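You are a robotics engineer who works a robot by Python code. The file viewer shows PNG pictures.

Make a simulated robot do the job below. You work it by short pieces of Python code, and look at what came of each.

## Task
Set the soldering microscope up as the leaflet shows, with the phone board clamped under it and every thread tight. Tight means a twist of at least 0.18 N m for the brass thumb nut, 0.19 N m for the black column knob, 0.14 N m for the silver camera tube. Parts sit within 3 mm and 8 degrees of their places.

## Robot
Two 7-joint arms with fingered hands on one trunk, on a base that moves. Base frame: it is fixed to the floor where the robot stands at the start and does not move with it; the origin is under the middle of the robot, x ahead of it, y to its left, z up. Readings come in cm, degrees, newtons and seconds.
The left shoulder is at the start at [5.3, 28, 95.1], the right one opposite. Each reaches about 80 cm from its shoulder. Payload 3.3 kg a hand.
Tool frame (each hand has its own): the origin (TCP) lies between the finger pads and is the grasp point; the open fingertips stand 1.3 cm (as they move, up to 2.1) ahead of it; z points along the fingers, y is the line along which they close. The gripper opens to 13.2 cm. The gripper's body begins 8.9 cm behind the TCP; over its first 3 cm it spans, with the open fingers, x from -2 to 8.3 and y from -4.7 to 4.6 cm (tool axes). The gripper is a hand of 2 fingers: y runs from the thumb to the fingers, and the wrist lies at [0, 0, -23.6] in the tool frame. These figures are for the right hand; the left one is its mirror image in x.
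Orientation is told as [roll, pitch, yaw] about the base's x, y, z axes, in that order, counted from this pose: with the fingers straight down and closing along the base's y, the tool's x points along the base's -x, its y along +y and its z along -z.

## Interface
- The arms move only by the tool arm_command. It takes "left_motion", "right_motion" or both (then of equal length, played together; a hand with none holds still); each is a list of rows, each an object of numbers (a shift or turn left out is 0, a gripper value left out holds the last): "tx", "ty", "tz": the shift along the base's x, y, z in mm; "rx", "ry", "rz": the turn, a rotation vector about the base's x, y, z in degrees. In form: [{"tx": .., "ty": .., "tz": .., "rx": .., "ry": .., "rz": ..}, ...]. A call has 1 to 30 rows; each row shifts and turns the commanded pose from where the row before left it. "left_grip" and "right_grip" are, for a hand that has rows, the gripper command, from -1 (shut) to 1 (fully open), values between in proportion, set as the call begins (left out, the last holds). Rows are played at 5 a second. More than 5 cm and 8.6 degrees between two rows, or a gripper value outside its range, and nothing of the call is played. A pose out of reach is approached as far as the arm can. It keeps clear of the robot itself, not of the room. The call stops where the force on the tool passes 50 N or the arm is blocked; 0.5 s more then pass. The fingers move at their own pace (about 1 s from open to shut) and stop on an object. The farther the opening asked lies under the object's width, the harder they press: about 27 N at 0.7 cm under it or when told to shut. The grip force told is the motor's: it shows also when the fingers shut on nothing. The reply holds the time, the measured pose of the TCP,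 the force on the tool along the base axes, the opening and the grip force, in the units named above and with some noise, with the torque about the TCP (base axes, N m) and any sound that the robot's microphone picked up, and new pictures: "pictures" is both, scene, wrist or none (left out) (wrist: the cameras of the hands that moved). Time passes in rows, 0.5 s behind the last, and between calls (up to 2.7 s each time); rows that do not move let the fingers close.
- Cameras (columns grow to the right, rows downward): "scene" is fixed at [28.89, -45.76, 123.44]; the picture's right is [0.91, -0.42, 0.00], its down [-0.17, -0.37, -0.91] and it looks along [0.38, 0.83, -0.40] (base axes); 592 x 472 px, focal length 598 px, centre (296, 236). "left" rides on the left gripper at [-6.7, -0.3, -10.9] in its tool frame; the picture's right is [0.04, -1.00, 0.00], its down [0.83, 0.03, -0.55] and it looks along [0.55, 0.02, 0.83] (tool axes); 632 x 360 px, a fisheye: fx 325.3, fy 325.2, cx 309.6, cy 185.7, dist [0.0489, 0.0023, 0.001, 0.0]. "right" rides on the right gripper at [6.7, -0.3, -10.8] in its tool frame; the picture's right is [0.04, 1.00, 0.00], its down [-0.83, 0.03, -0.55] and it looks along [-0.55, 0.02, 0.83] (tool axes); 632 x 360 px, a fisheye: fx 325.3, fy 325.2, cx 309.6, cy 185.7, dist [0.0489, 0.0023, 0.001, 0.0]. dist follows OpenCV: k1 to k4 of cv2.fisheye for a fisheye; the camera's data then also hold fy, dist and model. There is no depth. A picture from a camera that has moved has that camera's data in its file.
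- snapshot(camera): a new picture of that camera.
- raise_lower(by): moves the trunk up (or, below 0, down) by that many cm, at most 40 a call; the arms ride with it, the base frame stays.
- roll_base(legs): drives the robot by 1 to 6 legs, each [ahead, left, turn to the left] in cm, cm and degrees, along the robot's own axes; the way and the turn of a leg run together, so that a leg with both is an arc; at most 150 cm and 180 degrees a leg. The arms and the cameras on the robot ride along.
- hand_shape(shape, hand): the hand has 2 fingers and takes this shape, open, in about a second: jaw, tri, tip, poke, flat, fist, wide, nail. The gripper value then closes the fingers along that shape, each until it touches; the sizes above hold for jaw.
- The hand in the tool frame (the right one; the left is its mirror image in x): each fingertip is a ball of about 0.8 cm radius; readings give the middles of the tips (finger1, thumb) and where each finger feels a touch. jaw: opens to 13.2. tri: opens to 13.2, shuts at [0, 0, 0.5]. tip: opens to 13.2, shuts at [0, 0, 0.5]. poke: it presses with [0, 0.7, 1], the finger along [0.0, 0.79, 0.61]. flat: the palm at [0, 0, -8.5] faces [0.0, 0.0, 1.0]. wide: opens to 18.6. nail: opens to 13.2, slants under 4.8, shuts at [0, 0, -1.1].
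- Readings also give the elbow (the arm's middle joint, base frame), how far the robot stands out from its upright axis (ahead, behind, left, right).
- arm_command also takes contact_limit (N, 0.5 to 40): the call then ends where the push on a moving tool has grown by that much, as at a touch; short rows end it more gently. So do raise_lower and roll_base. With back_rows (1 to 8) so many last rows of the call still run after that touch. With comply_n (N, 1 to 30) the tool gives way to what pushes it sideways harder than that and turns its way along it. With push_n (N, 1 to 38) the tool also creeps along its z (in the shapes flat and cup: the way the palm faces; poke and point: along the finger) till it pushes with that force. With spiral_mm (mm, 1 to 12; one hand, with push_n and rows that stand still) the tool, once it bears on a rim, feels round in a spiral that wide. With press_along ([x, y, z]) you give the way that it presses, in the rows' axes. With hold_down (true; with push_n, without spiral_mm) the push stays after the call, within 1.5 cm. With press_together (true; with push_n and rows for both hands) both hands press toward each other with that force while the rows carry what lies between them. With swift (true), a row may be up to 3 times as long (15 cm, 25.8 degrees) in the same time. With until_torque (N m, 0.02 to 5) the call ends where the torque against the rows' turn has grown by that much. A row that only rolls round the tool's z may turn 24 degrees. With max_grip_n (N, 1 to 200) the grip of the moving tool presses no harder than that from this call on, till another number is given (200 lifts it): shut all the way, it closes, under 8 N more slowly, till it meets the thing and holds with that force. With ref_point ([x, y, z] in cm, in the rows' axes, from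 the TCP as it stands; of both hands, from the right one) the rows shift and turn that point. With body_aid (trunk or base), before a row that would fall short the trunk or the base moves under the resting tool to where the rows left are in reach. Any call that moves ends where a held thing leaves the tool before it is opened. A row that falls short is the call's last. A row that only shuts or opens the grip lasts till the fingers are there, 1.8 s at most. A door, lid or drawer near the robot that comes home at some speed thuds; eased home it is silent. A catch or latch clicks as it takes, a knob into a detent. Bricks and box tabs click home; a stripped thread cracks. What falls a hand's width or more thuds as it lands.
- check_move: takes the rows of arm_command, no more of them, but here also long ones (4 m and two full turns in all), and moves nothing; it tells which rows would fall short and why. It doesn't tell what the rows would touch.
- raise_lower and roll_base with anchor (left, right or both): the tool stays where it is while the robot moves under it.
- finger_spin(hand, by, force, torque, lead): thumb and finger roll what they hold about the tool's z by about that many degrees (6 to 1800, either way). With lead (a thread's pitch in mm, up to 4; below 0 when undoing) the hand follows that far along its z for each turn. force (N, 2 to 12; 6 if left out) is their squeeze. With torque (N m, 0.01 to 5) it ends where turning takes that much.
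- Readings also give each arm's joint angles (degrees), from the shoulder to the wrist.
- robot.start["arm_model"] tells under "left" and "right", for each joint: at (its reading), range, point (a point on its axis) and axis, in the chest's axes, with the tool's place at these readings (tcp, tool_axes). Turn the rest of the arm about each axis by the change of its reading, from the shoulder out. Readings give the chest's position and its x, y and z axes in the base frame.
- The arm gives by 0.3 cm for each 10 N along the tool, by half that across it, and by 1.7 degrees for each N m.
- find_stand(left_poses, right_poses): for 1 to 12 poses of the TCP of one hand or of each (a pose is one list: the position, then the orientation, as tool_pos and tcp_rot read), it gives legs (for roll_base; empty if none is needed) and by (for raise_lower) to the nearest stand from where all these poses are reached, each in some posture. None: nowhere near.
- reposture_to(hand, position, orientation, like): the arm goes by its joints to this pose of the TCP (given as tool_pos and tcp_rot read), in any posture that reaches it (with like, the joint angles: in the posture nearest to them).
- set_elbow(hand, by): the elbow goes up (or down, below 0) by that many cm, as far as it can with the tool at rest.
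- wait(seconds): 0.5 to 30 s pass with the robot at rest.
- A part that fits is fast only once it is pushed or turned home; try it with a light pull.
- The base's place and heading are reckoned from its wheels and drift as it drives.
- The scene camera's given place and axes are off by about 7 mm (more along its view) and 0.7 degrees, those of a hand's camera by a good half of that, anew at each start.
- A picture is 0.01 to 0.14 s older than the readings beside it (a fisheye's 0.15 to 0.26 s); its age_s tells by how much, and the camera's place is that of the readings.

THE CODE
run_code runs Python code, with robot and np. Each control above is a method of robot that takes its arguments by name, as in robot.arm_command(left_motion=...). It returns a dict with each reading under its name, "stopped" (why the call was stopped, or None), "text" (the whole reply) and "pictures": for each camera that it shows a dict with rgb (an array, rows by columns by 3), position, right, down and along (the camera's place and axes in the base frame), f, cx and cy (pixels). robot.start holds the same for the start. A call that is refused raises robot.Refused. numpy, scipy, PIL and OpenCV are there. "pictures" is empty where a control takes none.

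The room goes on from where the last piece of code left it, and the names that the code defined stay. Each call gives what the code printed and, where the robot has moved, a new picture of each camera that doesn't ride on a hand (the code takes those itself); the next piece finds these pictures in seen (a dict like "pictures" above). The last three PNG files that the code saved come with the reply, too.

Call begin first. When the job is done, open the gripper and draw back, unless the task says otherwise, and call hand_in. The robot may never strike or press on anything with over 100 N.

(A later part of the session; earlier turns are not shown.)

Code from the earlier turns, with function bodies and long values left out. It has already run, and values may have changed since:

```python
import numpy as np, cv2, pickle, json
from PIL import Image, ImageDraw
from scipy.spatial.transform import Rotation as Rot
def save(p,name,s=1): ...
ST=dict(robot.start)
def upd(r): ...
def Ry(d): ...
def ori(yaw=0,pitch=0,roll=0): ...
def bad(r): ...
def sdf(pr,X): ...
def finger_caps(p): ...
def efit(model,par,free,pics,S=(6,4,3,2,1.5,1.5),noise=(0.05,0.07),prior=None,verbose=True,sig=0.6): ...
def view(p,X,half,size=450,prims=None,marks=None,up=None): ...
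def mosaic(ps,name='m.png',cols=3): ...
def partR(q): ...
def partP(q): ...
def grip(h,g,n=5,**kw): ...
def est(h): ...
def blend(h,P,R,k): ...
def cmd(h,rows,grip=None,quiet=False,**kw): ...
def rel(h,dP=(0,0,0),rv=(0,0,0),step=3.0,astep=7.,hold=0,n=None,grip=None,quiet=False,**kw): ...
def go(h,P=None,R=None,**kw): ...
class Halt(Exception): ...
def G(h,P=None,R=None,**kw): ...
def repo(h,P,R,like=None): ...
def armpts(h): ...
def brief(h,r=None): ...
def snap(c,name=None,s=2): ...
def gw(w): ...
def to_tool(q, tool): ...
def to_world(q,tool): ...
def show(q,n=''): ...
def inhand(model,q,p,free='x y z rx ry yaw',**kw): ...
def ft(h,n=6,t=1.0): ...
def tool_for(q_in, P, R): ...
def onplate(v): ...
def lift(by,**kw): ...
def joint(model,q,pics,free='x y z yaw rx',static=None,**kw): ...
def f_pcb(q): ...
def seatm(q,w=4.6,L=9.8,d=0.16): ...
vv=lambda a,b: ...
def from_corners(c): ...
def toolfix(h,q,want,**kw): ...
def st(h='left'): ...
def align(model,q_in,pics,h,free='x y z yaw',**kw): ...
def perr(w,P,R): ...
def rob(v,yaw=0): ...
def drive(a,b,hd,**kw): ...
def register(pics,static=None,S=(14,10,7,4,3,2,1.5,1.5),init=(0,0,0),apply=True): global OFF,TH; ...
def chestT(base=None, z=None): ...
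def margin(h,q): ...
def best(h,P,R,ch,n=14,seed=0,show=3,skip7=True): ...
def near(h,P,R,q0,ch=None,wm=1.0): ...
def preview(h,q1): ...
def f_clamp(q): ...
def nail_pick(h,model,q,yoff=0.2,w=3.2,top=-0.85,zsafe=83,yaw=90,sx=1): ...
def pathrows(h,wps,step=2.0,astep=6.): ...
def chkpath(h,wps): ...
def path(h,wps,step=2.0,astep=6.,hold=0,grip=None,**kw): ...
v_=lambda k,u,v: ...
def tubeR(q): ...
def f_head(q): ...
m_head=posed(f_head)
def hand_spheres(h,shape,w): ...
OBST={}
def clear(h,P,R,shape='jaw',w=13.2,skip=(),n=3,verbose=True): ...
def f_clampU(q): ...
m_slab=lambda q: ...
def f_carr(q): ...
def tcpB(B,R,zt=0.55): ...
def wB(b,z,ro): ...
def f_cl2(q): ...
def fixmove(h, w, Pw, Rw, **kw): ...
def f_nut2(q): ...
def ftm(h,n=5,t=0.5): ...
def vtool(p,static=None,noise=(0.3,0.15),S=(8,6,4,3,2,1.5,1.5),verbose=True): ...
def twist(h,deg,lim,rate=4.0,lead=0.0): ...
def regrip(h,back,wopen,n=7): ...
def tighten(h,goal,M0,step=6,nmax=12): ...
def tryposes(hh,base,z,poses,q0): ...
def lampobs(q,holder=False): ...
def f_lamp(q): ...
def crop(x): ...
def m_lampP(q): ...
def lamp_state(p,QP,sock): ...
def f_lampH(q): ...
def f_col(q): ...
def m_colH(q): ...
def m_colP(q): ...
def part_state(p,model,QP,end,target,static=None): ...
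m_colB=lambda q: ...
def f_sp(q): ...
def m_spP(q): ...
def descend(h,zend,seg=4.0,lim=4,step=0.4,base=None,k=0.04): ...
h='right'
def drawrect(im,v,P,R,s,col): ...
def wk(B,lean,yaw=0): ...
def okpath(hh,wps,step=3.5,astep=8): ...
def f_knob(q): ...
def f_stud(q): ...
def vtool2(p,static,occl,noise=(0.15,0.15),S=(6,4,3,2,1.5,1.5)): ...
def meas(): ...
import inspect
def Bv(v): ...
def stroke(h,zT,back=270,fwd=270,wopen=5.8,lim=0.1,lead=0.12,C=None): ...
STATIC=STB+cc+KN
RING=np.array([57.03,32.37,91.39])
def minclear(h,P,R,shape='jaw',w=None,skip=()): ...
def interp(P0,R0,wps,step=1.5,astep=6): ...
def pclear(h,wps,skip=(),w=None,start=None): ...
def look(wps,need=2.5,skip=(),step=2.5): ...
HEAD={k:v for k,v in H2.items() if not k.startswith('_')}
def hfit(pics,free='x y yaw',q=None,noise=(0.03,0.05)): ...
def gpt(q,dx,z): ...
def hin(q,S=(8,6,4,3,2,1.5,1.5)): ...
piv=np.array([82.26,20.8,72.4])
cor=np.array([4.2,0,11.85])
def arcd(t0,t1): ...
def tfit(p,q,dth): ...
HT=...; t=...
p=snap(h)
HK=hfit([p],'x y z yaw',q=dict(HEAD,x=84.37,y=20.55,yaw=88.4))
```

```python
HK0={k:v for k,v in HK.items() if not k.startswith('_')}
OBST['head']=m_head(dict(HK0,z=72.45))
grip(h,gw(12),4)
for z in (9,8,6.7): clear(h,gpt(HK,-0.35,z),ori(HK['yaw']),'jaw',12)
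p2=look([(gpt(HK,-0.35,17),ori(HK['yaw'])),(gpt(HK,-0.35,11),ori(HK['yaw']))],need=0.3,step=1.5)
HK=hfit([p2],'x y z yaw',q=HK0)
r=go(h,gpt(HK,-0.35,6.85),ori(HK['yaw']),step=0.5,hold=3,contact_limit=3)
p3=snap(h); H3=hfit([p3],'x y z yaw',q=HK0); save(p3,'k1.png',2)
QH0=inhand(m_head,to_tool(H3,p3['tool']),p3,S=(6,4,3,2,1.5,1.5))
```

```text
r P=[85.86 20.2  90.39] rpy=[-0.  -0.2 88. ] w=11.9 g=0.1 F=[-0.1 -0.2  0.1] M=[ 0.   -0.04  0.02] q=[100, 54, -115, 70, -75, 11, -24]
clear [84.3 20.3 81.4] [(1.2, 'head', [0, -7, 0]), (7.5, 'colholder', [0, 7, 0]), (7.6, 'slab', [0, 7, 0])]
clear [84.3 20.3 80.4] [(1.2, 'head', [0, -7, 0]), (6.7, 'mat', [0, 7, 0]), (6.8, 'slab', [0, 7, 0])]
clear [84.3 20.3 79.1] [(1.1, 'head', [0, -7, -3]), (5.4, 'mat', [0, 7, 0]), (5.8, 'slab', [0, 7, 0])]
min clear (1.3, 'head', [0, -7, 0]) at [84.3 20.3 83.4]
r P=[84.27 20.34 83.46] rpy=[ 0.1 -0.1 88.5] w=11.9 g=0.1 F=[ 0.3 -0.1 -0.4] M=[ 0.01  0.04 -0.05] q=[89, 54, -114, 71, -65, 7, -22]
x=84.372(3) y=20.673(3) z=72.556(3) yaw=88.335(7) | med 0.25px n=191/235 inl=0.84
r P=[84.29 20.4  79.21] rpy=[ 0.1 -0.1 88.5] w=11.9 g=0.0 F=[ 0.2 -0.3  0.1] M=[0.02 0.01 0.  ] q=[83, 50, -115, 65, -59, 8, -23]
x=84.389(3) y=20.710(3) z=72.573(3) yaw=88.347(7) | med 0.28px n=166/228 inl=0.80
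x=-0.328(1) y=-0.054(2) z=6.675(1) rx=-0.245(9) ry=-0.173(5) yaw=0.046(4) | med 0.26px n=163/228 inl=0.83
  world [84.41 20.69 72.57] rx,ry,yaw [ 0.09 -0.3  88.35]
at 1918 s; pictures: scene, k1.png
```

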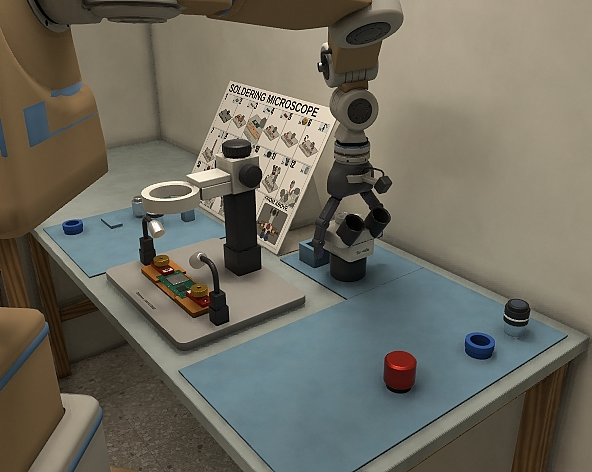

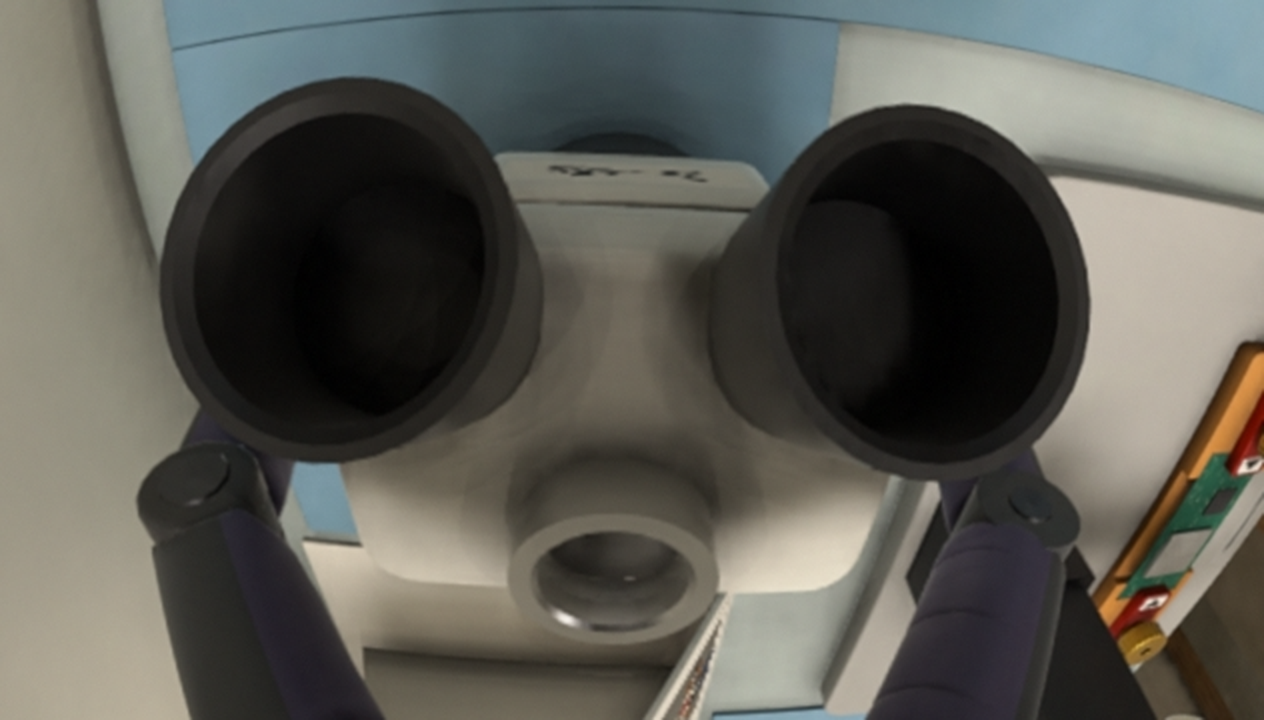

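```python
F0,M0,_=ftm(h,3)
grip(h,gw(9.6),4); print(ST['right_fingertips'])
grip(h,-1,8,max_grip_n=10); print(ST['right_fingertips'])
QH1,p=hin(QH0)
grip(h,-1,6,max_grip_n=200); print(ST['right_fingertips'])
QH1,p=hin(QH1); save(p,'k1.png',2)
sc=snap('scene'); Image.fromarray(sc['rgb'][150:310,280:440]).resize((960,960),Image.BICUBIC).save('k0.png')
```

```text
r P=[84.29 20.4  79.22] rpy=[ 0.1 -0.1 88.5] w=9.49 g=0.0 F=[ 0.1 -0.1  0.1] M=[ 0.03 -0.02 -0.01] q=[83, 51, -115, 65, -59, 8, -23]
[[0.03, 5.61, 0.49], [0.03, -5.63, 0.32]]
r P=[84.35 20.47 79.19] rpy=[ 0.  -0.2 88.4] w=7.55 g=10.3 F=[1.7 0.1 0.1] M=[ 0.02 -0.04  0.01] q=[83, 51, -115, 65, -59, 8, -23] | right_touch: [[-0.02, 4.75, -1.27], [0.01, -4.79, -1.66]]
[[0.02, 4.16, 0.38], [-0.05, -5.17, 0.37]]
x=-0.323(1) y=0.045(2) z=6.634(1) rx=-0.199(9) ry=-0.157(5) yaw=0.079(4) | med 0.27px n=158/229 inl=0.84
  world [84.33 20.73 72.57] rx,ry,yaw [ 0.13 -0.28 88.37]
r P=[84.35 20.36 79.15] rpy=[-0.1 -0.1 88.5] w=7.27 g=26.6 F=[ 2.5  0.1 -0.2] M=[-0.   -0.09  0.  ] q=[82, 51, -115, 65, -59, 8, -23] | right_touch: [[-0.03, 4.94, -1.41], [-0.07, -4.68, -1.72]]
[[0.08, 4.03, 0.34], [0.03, -4.88, 0.43]]
x=-0.329(1) y=0.129(2) z=6.566(1) rx=-0.147(8) ry=-0.186(5) yaw=0.093(4) | med 0.26px n=160/229 inl=0.82
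  world [84.3  20.72 72.61] rx,ry,yaw [ 0.16 -0.31 88.4 ]
at 1925 s; pictures: scene, k1.png, k0.png
```

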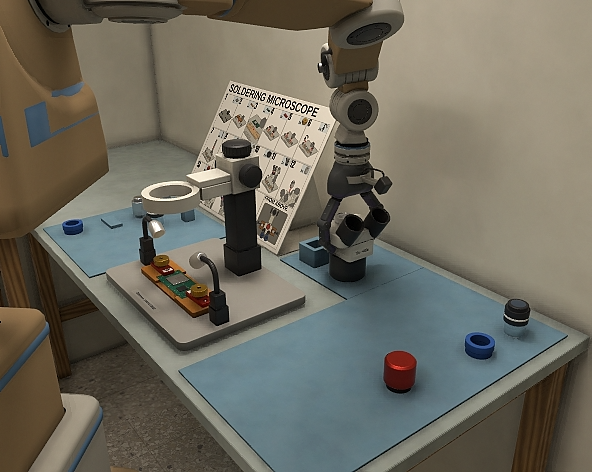

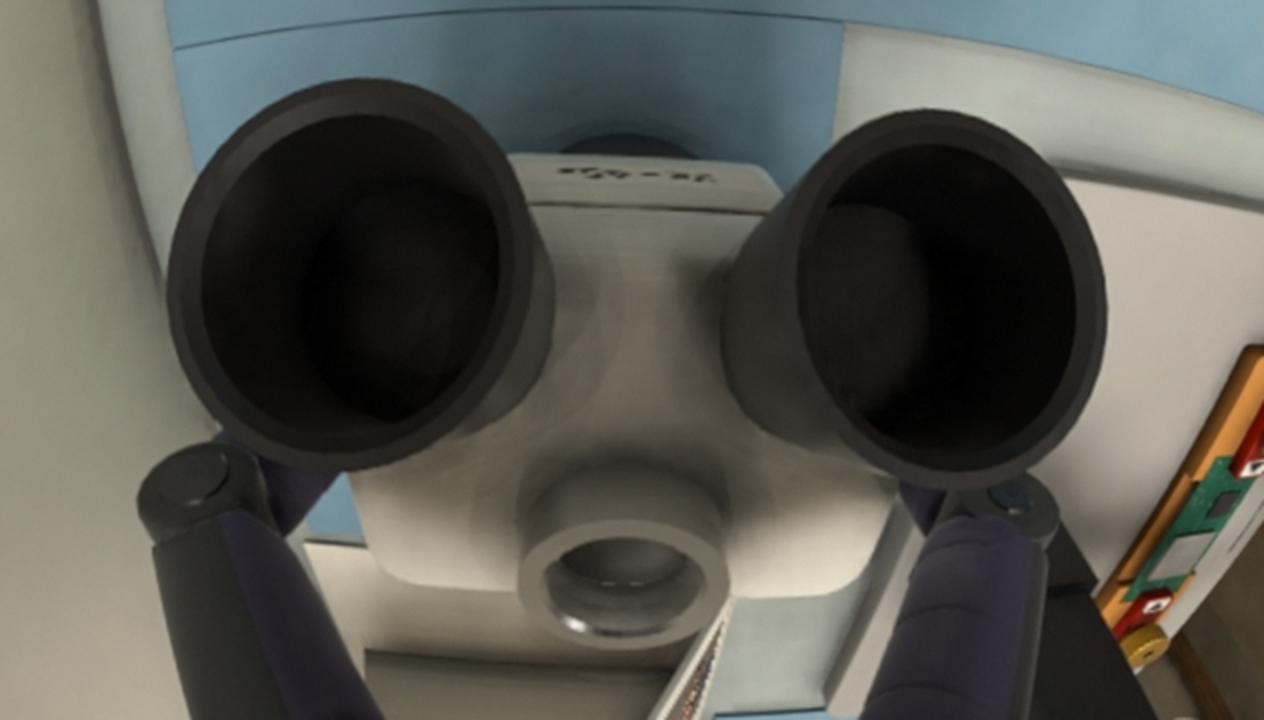

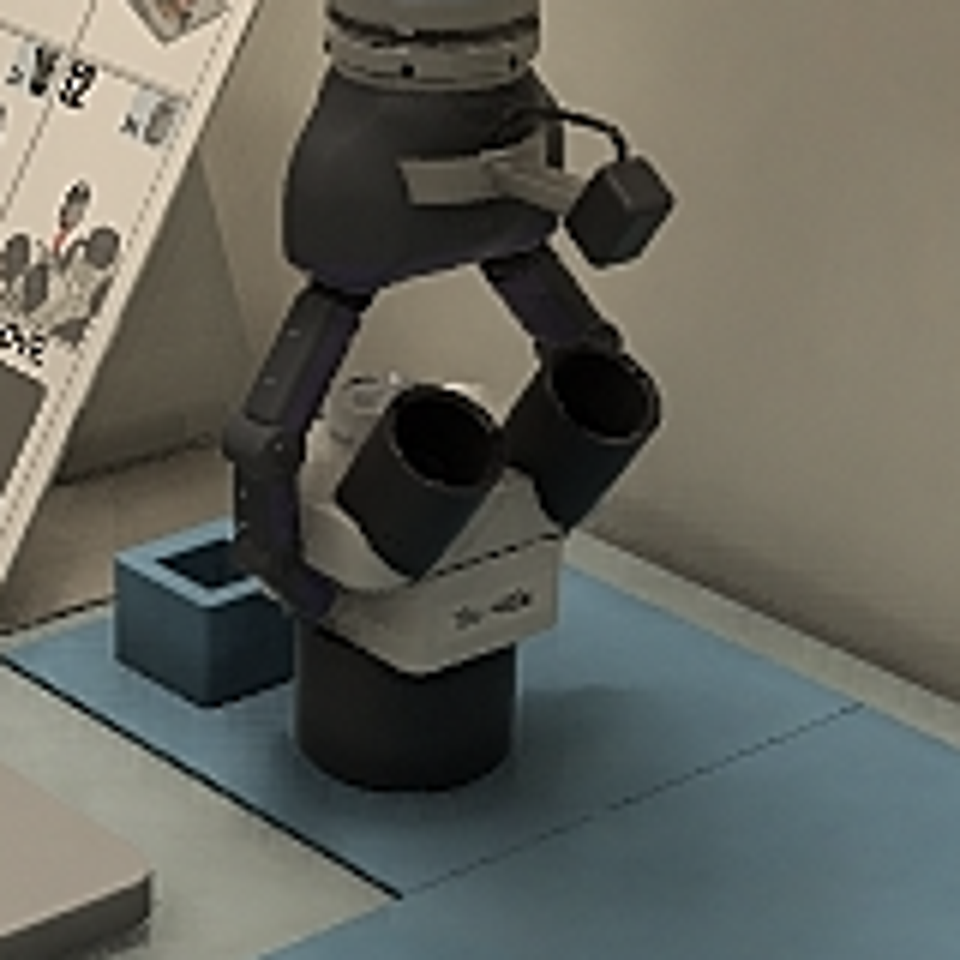

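```python
rel(h,[0.1,0,0.8],n=5,hold=3); print(ST['right_fingertips'])
F,M,_=ftm(h,3); print((F-F0).round(2),(M-M0).round(3))
QH1,p=hin(QH1)
for i in range(3):
    rows=[{'tz':4.0},{'tz':-4.0},{'tz':4.0},{'tz':-4.0},{'tx':0.0},{'tx':0.0}]
    r=upd(robot.arm_command(right_motion=rows)); brief(h,r); print(ST['right_fingertips'])
    QH1,p=hin(QH1)
    if ST['right_gripper_width']<6: break
save(p,'k1.png',2)
```

```text
r P=[84.43 20.24 80.12] rpy=[ 0.  -0.2 88.4] w=7.27 g=26.7 F=[ 0.1 -0.2 -9.5] M=[ 0.02 -0.01  0.06] q=[84, 52, -114, 66, -60, 7, -23] | right_touch: [[0.03, 4.89, -1.45], [0.06, -4.74, -1.7]]
[[0.08, 4.03, 0.34], [0.03, -4.88, 0.43]]
[-0.17  0.15 -9.26] [ 0.02 -0.02  0.02]
x=-0.402(1) y=0.178(2) z=6.578(1) rx=-0.031(8) ry=-0.708(5) yaw=0.074(4) | med 0.27px n=161/228 inl=0.84
  world [84.32 20.73 73.45] rx,ry,yaw [ 0.71 -0.17 88.36]
r P=[84.36 20.21 79.98] rpy=[ 0.  -0.2 88.4] w=7.28 g=27.7 F=[-0.3 -0.2 -9.6] M=[-0.   -0.06  0.01] q=[84, 52, -114, 66, -60, 7, -23] | right_touch: [[0.01, 4.91, -1.34], [0.01, -4.66, -1.74]]
[[-0.01, 4.1, 0.37], [0.03, -4.88, 0.43]]
x=-0.395(1) y=0.185(2) z=6.577(1) rx=-0.005(8) ry=-0.663(5) yaw=0.076(4) | med 0.27px n=161/228 inl=0.82
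  world [84.32 20.71 73.45] rx,ry,yaw [ 0.68 -0.14 88.35]
r P=[84.43 20.29 80.  ] rpy=[ 0.  -0.2 88.4] w=7.27 g=26.7 F=[ 0.   0.2 -9.1] M=[0.04 0.02 0.03] q=[84, 51, -114, 66, -60, 8, -23] | right_touch: [[0.09, 4.84, -1.37], [0.01, -4.64, -1.8]]
[[-0.01, 4.1, 0.37], [0.03, -4.88, 0.43]]
x=-0.424(1) y=0.184(2) z=6.578(1) rx=-0.008(9) ry=-0.848(5) yaw=0.094(4) | med 0.27px n=158/227 inl=0.82
  world [84.33 20.74 73.43] rx,ry,yaw [ 0.87 -0.15 88.38]
r P=[84.43 20.33 80.05] rpy=[ 0.  -0.2 88.4] w=7.27 g=27.2 F=[-0.2  0.1 -9.6] M=[0.   0.   0.02] q=[84, 51, -114, 66, -61, 7, -23] | right_touch: [[0.02, 4.84, -1.37], [0.0, -4.7, -1.73]]
[[-0.01, 4.1, 0.37], [0.03, -4.88, 0.43]]
x=-0.419(1) y=0.183(2) z=6.577(1) rx=-0.012(9) ry=-0.824(5) yaw=0.088(4) | med 0.26px n=156/227 inl=0.83
  world [84.34 20.76 73.44] rx,ry,yaw [ 0.85 -0.16 88.38]
at 1933 s; pictures: scene, k1.png
```

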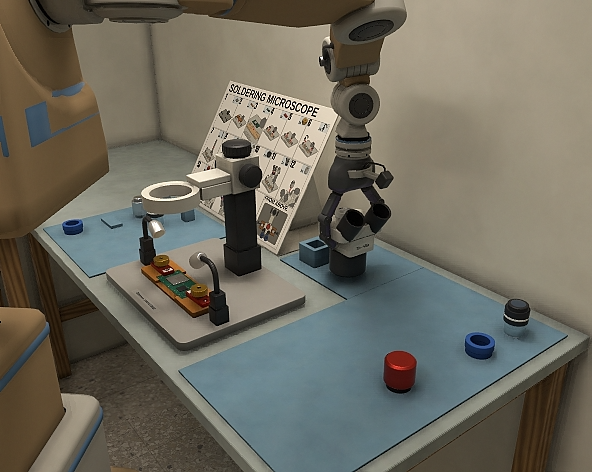

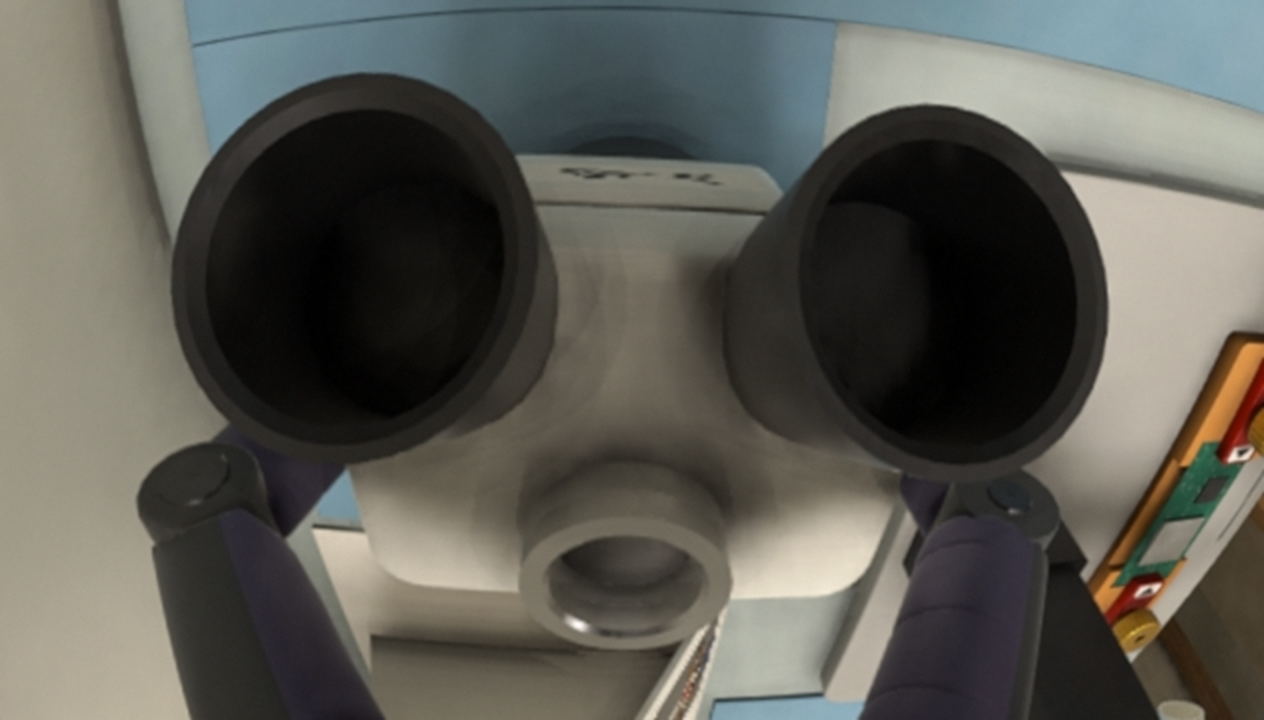

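```python
def held(q0,tol=0.15):
    q,p=hin(q0); d=np.linalg.norm(partP(q)-partP(q0))
    assert ST['right_gripper_width']>6.8 and d<tol,('moved',d)
    return q,p
for d in ([0,-0.3,1.5],[0,-0.7,2.5],[0,-1,3.5],[0,-0.5,4]):
    rel(h,d,step=0.5,hold=2); QH1,p=held(QH1)
```

```text
r P=[84.41 20.01 81.44] rpy=[ 0.  -0.1 88.4] w=7.27 g=27.2 F=[-0.1 -0.2 -9.8] M=[ 0.05 -0.04  0.01] q=[85, 53, -113, 68, -62, 7, -23] | right_touch: [[0.01, 4.97, -1.45], [0.05, -4.68, -1.67]]
x=-0.389(1) y=0.192(2) z=6.577(1) rx=0.024(9) ry=-0.621(5) yaw=0.084(4) | med 0.25px n=161/228 inl=0.83
  world [84.3  20.42 74.89] rx,ry,yaw [ 0.61 -0.08 88.37]
r P=[84.45 19.22 84.05] rpy=[ 0.  -0.2 88.4] w=7.27 g=26.6 F=[ 0.   0.2 -9.5] M=[-0.   -0.02  0.02] q=[88, 56, -112, 72, -66, 6, -23] | right_touch: [[0.05, 4.87, -1.3], [0.0, -4.69, -1.76]]
x=-0.394(1) y=0.271(2) z=6.571(0) rx=0.468(9) ry=-0.673(5) yaw=0.019(4) | med 0.30px n=169/227 inl=0.73
  world [84.25 19.7  77.43] rx,ry,yaw [ 0.7   0.36 88.31]
r P=[84.59 18.31 87.6 ] rpy=[-0.1 -0.2 88.3] w=7.27 g=27.3 F=[-0.4 -0.  -9.2] M=[-0.01 -0.02 -0.02] q=[94, 59, -111, 76, -72, 6, -23] | right_touch: [[-0.02, 5.03, -1.97], [0.06, -4.57, -1.72]]
x=-0.398(1) y=0.290(2) z=6.583(0) rx=0.447(9) ry=-0.704(5) yaw=0.011(5) | med 0.36px n=166/227 inl=0.75
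  world [84.28 18.72 80.97] rx,ry,yaw [ 0.75  0.29 88.27]
r P=[84.61 17.72 91.75] rpy=[ 0.  -0.1 88.3] w=7.31 g=27.3 F=[ 0.1  0.1 -9.4] M=[-0.02  0.06  0.02] q=[97, 61, -110, 78, -77, 6, -24] | right_touch: [[0.06, 5.03, -1.88], [-0.02, -4.55, -1.64]]
x=-0.197(1) y=0.286(2) z=6.594(0) rx=0.379(9) ry=0.633(5) yaw=0.076(4) | med 0.32px n=174/229 inl=0.79
  world [84.3  17.98 85.05] rx,ry,yaw [-0.63  0.29 88.3 ]
Traceback (most recent call last):
  File "code301", line 6, in <module>
    rel(h,d,step=0.5,hold=2); QH1,p=held(QH1)
                                    ~~~~^^^^^
  File "code301", line 3, in held
    assert ST['right_gripper_width']>6.8 and d<tol,('moved',d)
           ^^^^^^^^^^^^^^^^^^^^^^^^^^^^^^^^^^^^^^^
AssertionError: ('moved', np.float64(0.201402152172578))
at 1943 s; pictures: scene
```

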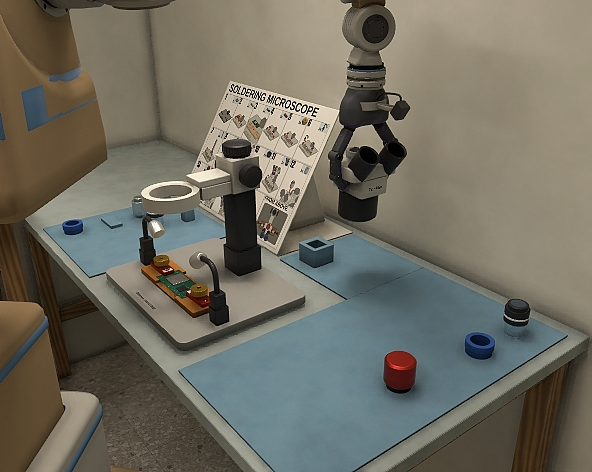

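```python
QH1,p=hin(QH1); print(ST['right_fingertips'])
def held(q0,tol=0.15):
    q,p=hin(q0); d=abs(partP(q)[2]-partP(q0)[2])
    assert ST['right_gripper_width']>6.6 and d<tol,('moved',d)
    return q,p
lift(4,contact_limit=15); QH1,p=held(QH1)
lift(5,contact_limit=15); QH1,p=held(QH1); print(ST['right_fingertips'])
```

```text
x=-0.193(1) y=0.307(2) z=6.593(0) rx=0.501(9) ry=0.663(5) yaw=0.056(4) | med 0.32px n=169/229 inl=0.82
  world [84.29 17.96 85.08] rx,ry,yaw [-0.68  0.43 88.28]
[[0.03, 4.11, 0.4], [0.03, -4.81, 0.35]]
l P=[ 28.1   60.63 109.03] rpy=[  -0.2   -0.3 -132.3] w=5.79 g=0.2 F=[-0.3  0.5 -0.2] M=[ 0.02 -0.01 -0.01] q=[114, 29, -97, 120, -84, 20, 90] | right_touch: [[0.02, 5.03, -1.88], [0.0, -4.55, -1.67]]
r P=[84.49 17.76 95.43] rpy=[ 0.  -0.2 88.4] w=7.31 g=26.8 F=[-0.5 -0.2 -8. ] M=[ 0.05 -0.01  0.01] q=[86, 61, -91, 74, -84, -1, -28]
chest [ 21.62  23.23 130.02] [-58.2, 17.8]
x=-0.488(1) y=0.338(2) z=6.586(0) rx=0.696(9) ry=-1.327(5) yaw=0.025(4) | med 0.35px n=171/227 inl=0.71
  world [84.2  18.27 88.87] rx,ry,yaw [ 1.39  0.56 88.28]
l P=[ 28.22  60.6  113.96] rpy=[  -0.2   -0.3 -132.3] w=5.79 g=0.0 F=[ 0.6  0.3 -0.3] M=[0.02 0.01 0.04] q=[114, 29, -97, 120, -84, 20, 90] | right_touch: [[-0.02, 4.97, -1.87], [-0.01, -4.62, -1.71]]
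r P=[ 84.45  17.92 100.56] rpy=[ 0.  -0.2 88.4] w=7.31 g=26.8 F=[ 0.9 -0.4 -9.5] M=[ 0.01 -0.    0.  ] q=[85, 61, -90, 74, -84, -1, -28]
chest [ 21.54  23.04 135.15] [-63.2, 12.8]
x=-0.453(1) y=0.339(2) z=6.587(0) rx=0.705(9) ry=-1.088(5) yaw=0.010(4) | med 0.32px n=169/227 inl=0.73
  world [84.17 18.39 93.97] rx,ry,yaw [ 1.16  0.56 88.27]
[[0.03, 4.11, 0.4], [0.03, -4.81, 0.35]]
at 1950 s; pictures: scene
```

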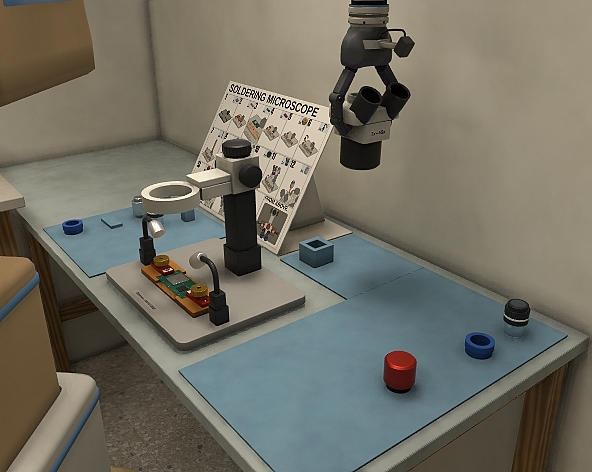

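```python
OBST.pop('head',None)
wps=[([78,17,100.6],ori(66)),([72,17,100.6],ori(44)),([66,19,100.6],ori(20)),([61,22,100.6],ori(0)),([57.5,26.5,100.6],ori(0)),([56.6,32.3,100.6],ori(0))]
print(okpath(h,wps)); pclear(h,wps,w=9)
def heldpts(q):
    out=[]
    for s in m_head(q):
        if not s['solid']: continue
        for t in np.linspace(0,2*np.pi,16,endpoint=False):
            for zz in (0,s['h']):
                out.append(s['c']+s['R']@[np.sign(np.cos(t))*s['hx']+s['r']*np.cos(t),np.sign(np.sin(t))*s['hy']+s['r']*np.sin(t),zz])
    return np.array(out)
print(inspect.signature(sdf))
def partclear(h,wps,ptsT,skip=()):
    P0,R0=est(h); m=(99,)
    for P,R in interp(P0,R0,wps):
        X=P+ptsT@R.T
        for k,v in OBST.items():
            if k in skip: continue
            for s in v:
                if not s.get('solid',True): continue
                d=float(np.min(sdf(s,X)))
                if d<m[0]: m=(round(d,2),k,P.round(1))
    print('part clear',m); return m[0]
partclear(h,wps,heldpts(QH1))
```

```text
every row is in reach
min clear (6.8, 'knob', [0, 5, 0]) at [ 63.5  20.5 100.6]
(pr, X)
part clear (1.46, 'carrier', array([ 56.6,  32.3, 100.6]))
at 1950 s; pictures: scene
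```

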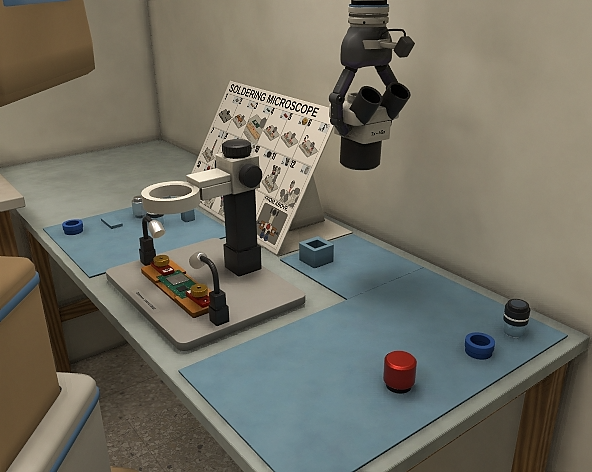

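```python
def smooth(h,P1,R1,vmax=0.7,wmax=2.5,hold=2,**kw):
    P0,R0=est(h); P1=np.array(P1,float); rv=Rot.from_matrix(R1@R0.T).as_rotvec()
    n=int(np.ceil(1.57*max(np.linalg.norm(P1-P0)/vmax,np.degrees(np.linalg.norm(rv))/wmax))); n=min(max(n,3),30-hold)
    u=(1-np.cos(np.pi*np.arange(1,n+1)/n))/2
    w=[(P0+(P1-P0)*t,Rot.from_rotvec(rv*t).as_matrix()@R0) for t in u]
    rows=pathrows(h,w,4.5,8); assert len(rows)<=n+0,len(rows)
    r=cmd(h,rows+[{'tx':0.0}]*hold,None,quiet=True,**kw); brief(h,r)
    if bad(r): raise Halt('stopped')
    return r
for P_,R_ in wps[1::1]:
    smooth(h,P_,R_); QH1,p=held(QH1)
save(p,'k1.png',2)
```

```text
r P=[ 72.01  16.85 100.58] rpy=[-0.3  0.2 43.8] w=7.3 g=27.3 F=[ 0.3  0.4 -9.7] M=[ 0.02 -0.03 -0.03] q=[97, 69, -111, 117, -77, -4, 51] | right_touch: [[-0.04, 5.07, -1.77], [0.0, -4.6, -1.67]]
x=-0.546(1) y=0.338(2) z=6.588(1) rx=0.698(10) ry=-1.715(5) yaw=0.075(4) | med 0.34px n=161/226 inl=0.81
  world [72.18 17.55 93.98] rx,ry,yaw [ 1.34 -0.76 43.87]
r P=[ 65.83  19.06 100.51] rpy=[-0.1  0.3 20. ] w=7.3 g=27.7 F=[ 0.2  0.1 -9.3] M=[-0.03 -0.03  0.01] q=[96, 63, -111, 129, -76, -8, 93] | right_touch: [[0.03, 4.97, -1.8], [-0.07, -4.67, -1.72]]
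x=-0.583(1) y=0.350(2) z=6.587(1) rx=0.780(10) ry=-1.944(5) yaw=0.086(4) | med 0.36px n=176/226 inl=0.74
  world [66.36 19.56 93.96] rx,ry,yaw [ 1.16 -1.36 19.98]
r P=[ 60.98  22.21 100.64] rpy=[-0.2 -0.2 -0. ] w=7.3 g=26.8 F=[ 0.1  0.2 -9.3] M=[-0.02 -0.01  0.  ] q=[98, 50, -114, 135, -73, -10, 130] | right_touch: [[-0.02, 5.06, -1.84], [-0.08, -4.6, -1.64]]
x=-0.580(1) y=0.378(2) z=6.583(0) rx=0.923(9) ry=-1.914(4) yaw=0.091(4) | med 0.32px n=174/226 inl=0.70
  world [61.59 22.45 94.04] rx,ry,yaw [ 0.71 -1.85 -0.04]
r P=[ 57.57  26.54 100.67] rpy=[-0.2 -0.2 -0. ] w=7.3 g=26.9 F=[-0.1 -0.1 -9.6] M=[-0.01 -0.02  0.03] q=[96, 37, -112, 132, -73, -9, 141] | right_touch: [[-0.02, 4.99, -1.81], [0.0, -4.58, -1.73]]
x=-0.585(1) y=0.393(2) z=6.585(0) rx=1.026(9) ry=-1.944(5) yaw=0.148(4) | med 0.34px n=177/226 inl=0.75
  world [58.15 26.89 94.06] rx,ry,yaw [ 0.82 -1.88  0.02]
r P=[ 56.61  32.28 100.49] rpy=[0.2 0.2 0.1] w=7.3 g=27.5 F=[ 0.3 -0.2 -9.3] M=[-0.   -0.02 -0.06] q=[95, 28, -110, 120, -73, -5, 139] | right_touch: [[0.02, 5.04, -1.79], [-0.02, -4.61, -1.66]]
x=-0.605(1) y=0.359(2) z=6.584(0) rx=0.827(10) ry=-2.099(5) yaw=0.086(4) | med 0.31px n=174/226 inl=0.78
  world [57.21 32.67 93.99] rx,ry,yaw [ 0.81 -1.86 -0.01]
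at 1970 s; pictures: scene, k1.png
```

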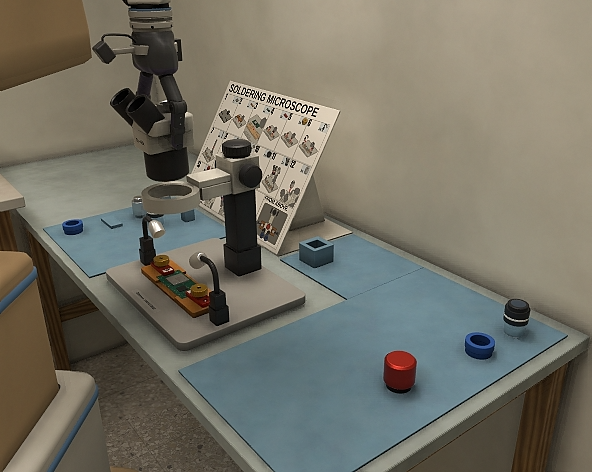

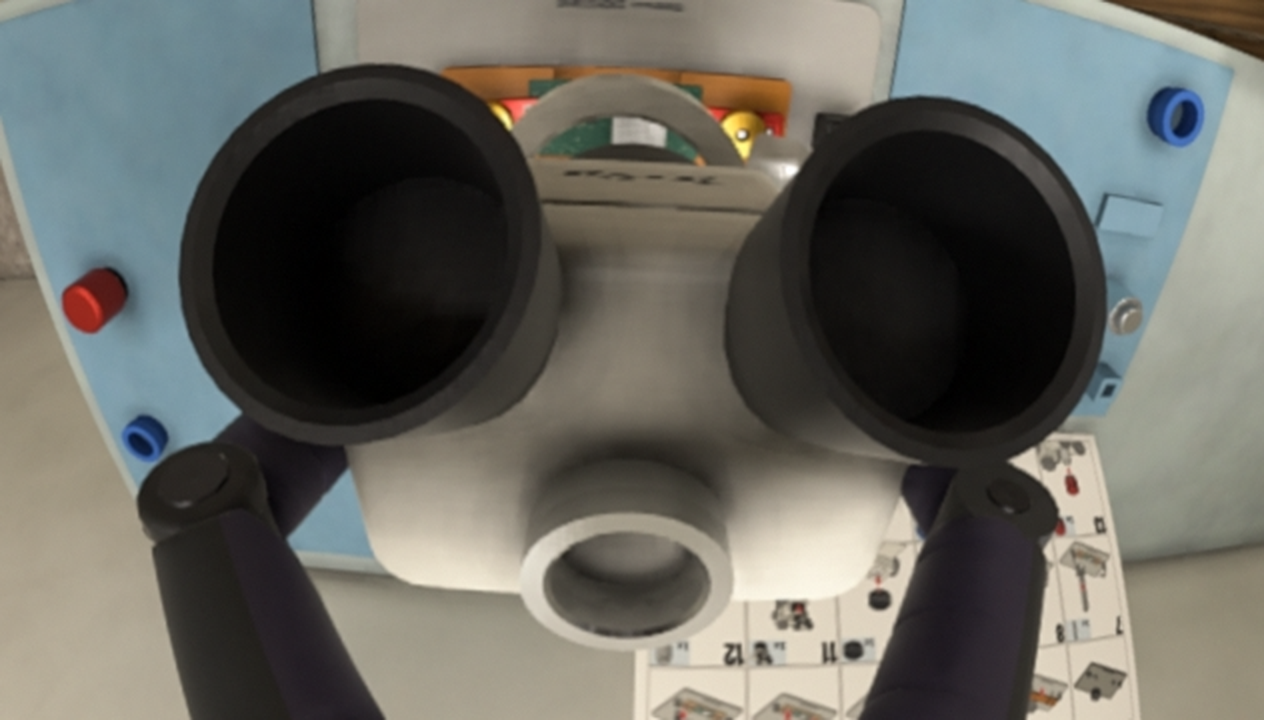

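```python
def tomove(w,Pw,Rw):
    P,R=est(h); D=Rw@partR(w).T
    return np.asarray(Pw,float)+D@(P-partP(w)),D@R
w=to_world(QH1,est(h))
P1,R1=tomove(w,[57.03,32.42,92.9],np.eye(3)); smooth(h,P1,R1,vmax=0.3,wmax=0.6)
QH1,p=held(QH1)
def hstate(p):
    w,tip,pp=part_state(p,m_head,QH1,[0,0,0],RING); return w,tip,pp
w,tip,pp=hstate(p)
mosaic([view(pp,[53.5,32.4,91.4],6,800,prims=STATIC+m_head(w))],'k0.png')
sc=snap('scene'); Image.fromarray(sc['rgb'][90:250,90:250]).resize((960,960),Image.BICUBIC).save('k1.png')
```

```text
r P=[56.7  32.08 99.47] rpy=[-0.7  2.1 -0. ] w=7.27 g=27.0 F=[-0.2 -0.3 -9.8] M=[ 0.01 -0.03  0.02] q=[95, 28, -113, 118, -69, -4, 136] | right_touch: [[-0.05, 4.93, -1.81], [0.04, -4.64, -1.72]]
x=-0.685(1) y=0.386(2) z=6.577(0) rx=0.981(10) ry=-2.620(5) yaw=0.098(4) | med 0.35px n=172/225 inl=0.76
  world [57.14 32.43 92.88] rx,ry,yaw [ 0.15 -0.45 -0.03]
 | med 0.51px n=190/442 inl=0.58
tool [56.73 32.27 99.58] (read [56.75 32.15 99.46] ) end - target [0.13 0.2  1.59] axis [-0.01 -0.    1.  ] yaw 0.19
at 1972 s; pictures: scene, k0.png, k1.png
```

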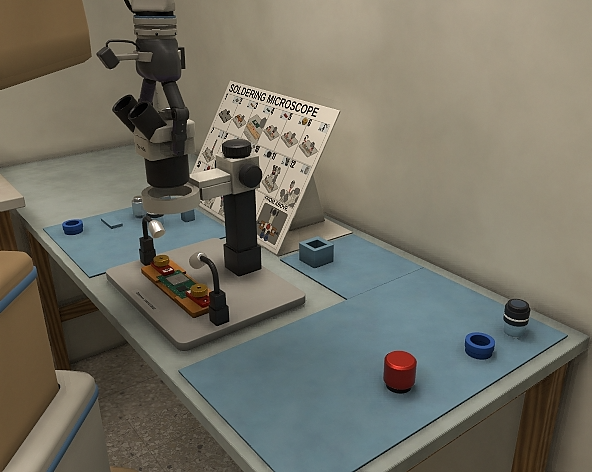

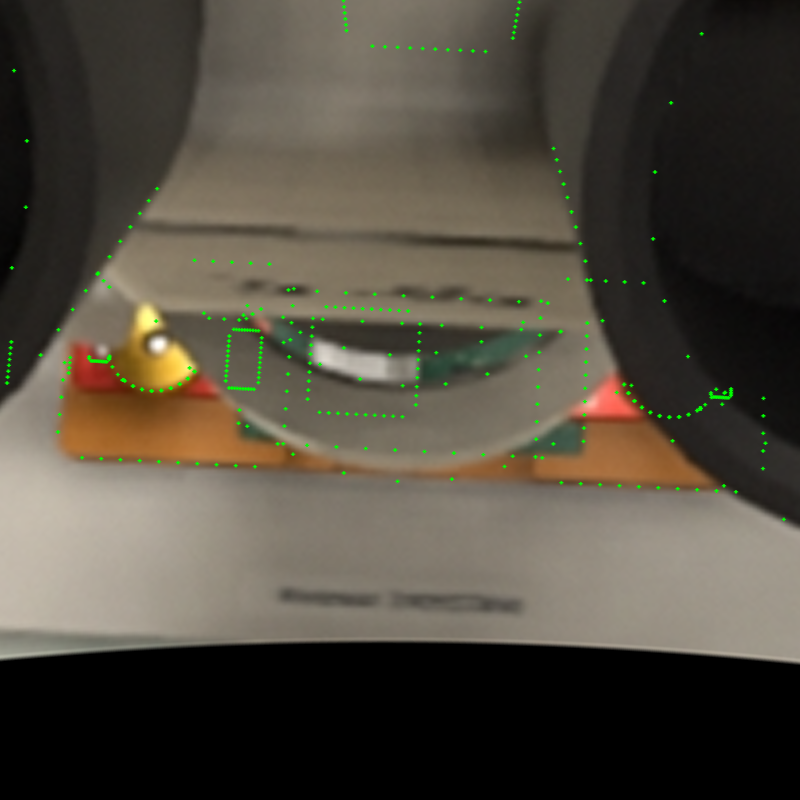

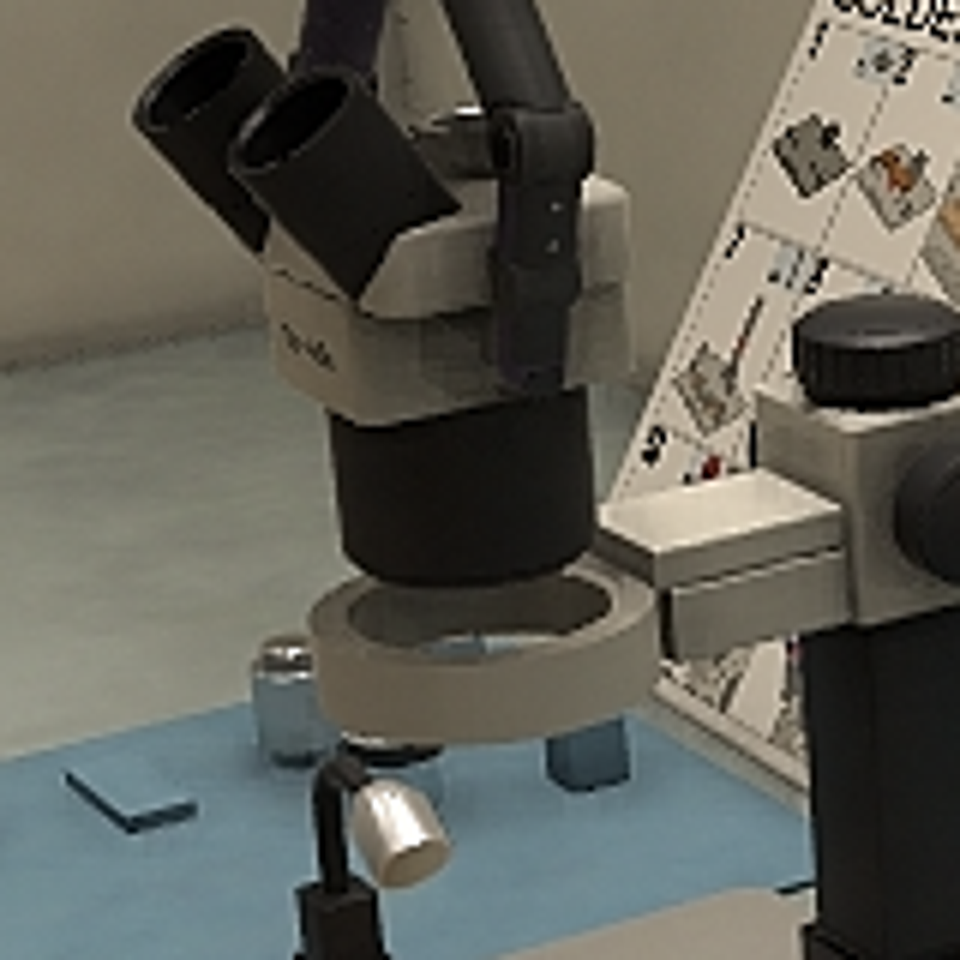

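```python
rel(h,[-0.08,-0.03,-0.9],n=5,hold=2,contact_limit=3)
QH1,p=held(QH1)
mosaic([view(p,[53.5,32.4,91.4],4,600)],'k0.png')
r=rel(h,[0,0,-1.5],n=10,contact_limit=3)
r=rel(h,n=1,hold=2)
QH1,p=hin(QH1)
sc=snap('scene'); Image.fromarray(sc['rgb'][90:250,90:250]).resize((960,960),Image.BICUBIC).save('k1.png')
```

```text
r P=[56.48 32.02 98.65] rpy=[-0.7  2.1 -0. ] w=7.27 g=27.4 F=[ 0.3  0.2 -9.9] M=[-0.01 -0.04  0.  ] q=[93, 28, -113, 117, -68, -5, 135] | right_touch: [[0.01, 4.98, -1.79], [0.04, -4.71, -1.71]]
x=-0.649(1) y=0.376(2) z=6.578(0) rx=0.921(10) ry=-2.357(5) yaw=0.092(4) | med 0.43px n=175/225 inl=0.77
  world [56.96 32.35 92.03] rx,ry,yaw [ 0.11 -0.15 -0.03]
r P=[56.41 31.97 97.18] rpy=[-0.8  2.1 -0. ] w=7.27 g=26.9 F=[ 0.7 -1.1 -8.6] M=[-0.02 -0.03 -0.03] q=[91, 27, -114, 115, -67, -7, 134] | right_touch: [[0.04, 5.1, -1.79], [0.02, -4.62, -1.66]]
r P=[56.4  31.98 97.19] rpy=[-0.7  2.1 -0. ] w=7.27 g=27.3 F=[ 0.4 -0.4 -9.3] M=[-0.04 -0.05 -0.01] q=[91, 27, -114, 115, -67, -7, 134] | right_touch: [[-0.04, 4.99, -1.82], [0.0, -4.58, -1.76]]
x=-0.773(1) y=0.411(2) z=6.572(1) rx=1.132(10) ry=-3.236(5) yaw=0.124(4) | med 0.33px n=169/222 inl=0.75
  world [57.01 32.35 90.57] rx,ry,yaw [ 0.3  -1.01 -0.  ]
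at 1977 s; pictures: scene, k0.png, k1.png
```

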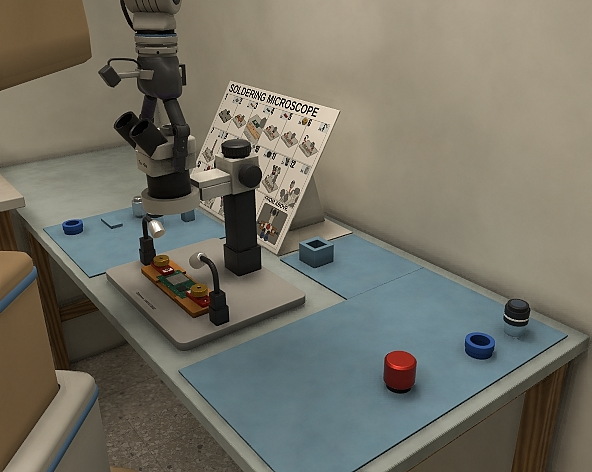

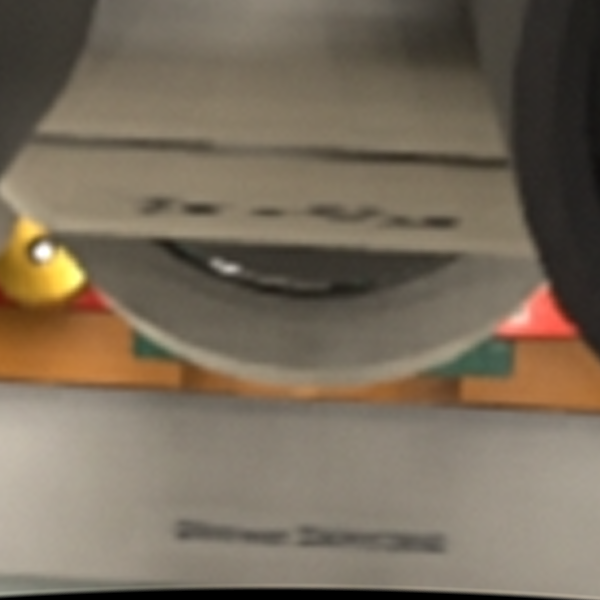

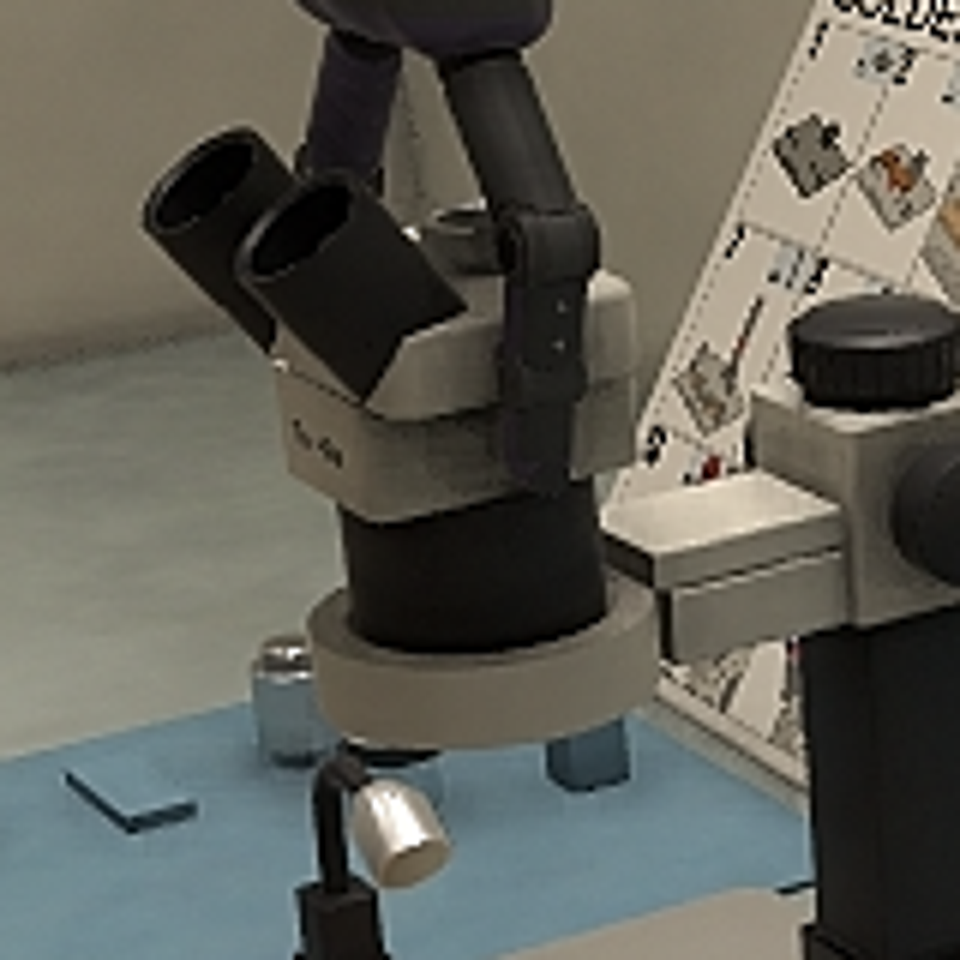

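```python
for d in ([0.08,0,-1.3],[0,0,-1.3],[0,0,-1.5]):
    r=rel(h,d,n=9,contact_limit=4,quiet=True); st=r['stopped']
    r=rel(h,n=1,hold=2); print(st)
    QH1,p=hin(QH1)
    if st: break
sc=snap('scene'); Image.fromarray(sc['rgb'][90:250,90:250]).resize((960,960),Image.BICUBIC).save('k1.png')
```

```text
r P=[56.53 32.1  95.86] rpy=[-0.7  2.1 -0. ] w=7.27 g=26.8 F=[ 0.3 -0.3 -9.2] M=[-0.04 -0.03  0.01] q=[89, 27, -115, 113, -66, -9, 132] | right_touch: [[0.06, 5.04, -1.84], [-0.07, -4.59, -1.66]]
None
x=-0.731(1) y=0.419(2) z=6.575(1) rx=1.176(10) ry=-2.943(5) yaw=0.086(4) | med 0.38px n=171/223 inl=0.76
  world [57.03 32.4  89.26] rx,ry,yaw [ 0.35 -0.71 -0.04]
r P=[56.67 32.09 94.68] rpy=[-0.7  2.1 -0. ] w=7.27 g=27.1 F=[-0.2 -0.  -9.5] M=[-0.   -0.01  0.02] q=[87, 26, -116, 111, -64, -10, 130] | right_touch: [[-0.05, 5.0, -1.81], [-0.03, -4.62, -1.69]]
None
x=-0.701(1) y=0.439(2) z=6.578(0) rx=1.294(10) ry=-2.724(5) yaw=0.144(4) | med 0.33px n=166/224 inl=0.75
  world [57.09 32.42 88.02] rx,ry,yaw [ 0.48 -0.48  0.  ]
r P=[56.44 31.97 93.24] rpy=[-0.8  2.1 -0. ] w=7.27 g=26.8 F=[ 0.   0.2 -7. ] M=[-0.04  0.01 -0.02] q=[85, 26, -116, 109, -63, -11, 129] | right_touch: [[0.0, 5.03, -1.81], [0.0, -4.58, -1.82]]
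stopped in row 9 (right hand): the force on the tool changed by as much as was asked; the commanded pose now lies on the row's line, as far along as the tool got
x=-0.768(1) y=0.412(2) z=6.568(0) rx=1.120(10) ry=-3.193(5) yaw=0.134(4) | med 0.35px n=166/223 inl=0.77
  world [57.01 32.3  86.65] rx,ry,yaw [ 0.21 -0.96 -0.  ]
at 1986 s; pictures: scene, k1.png
```

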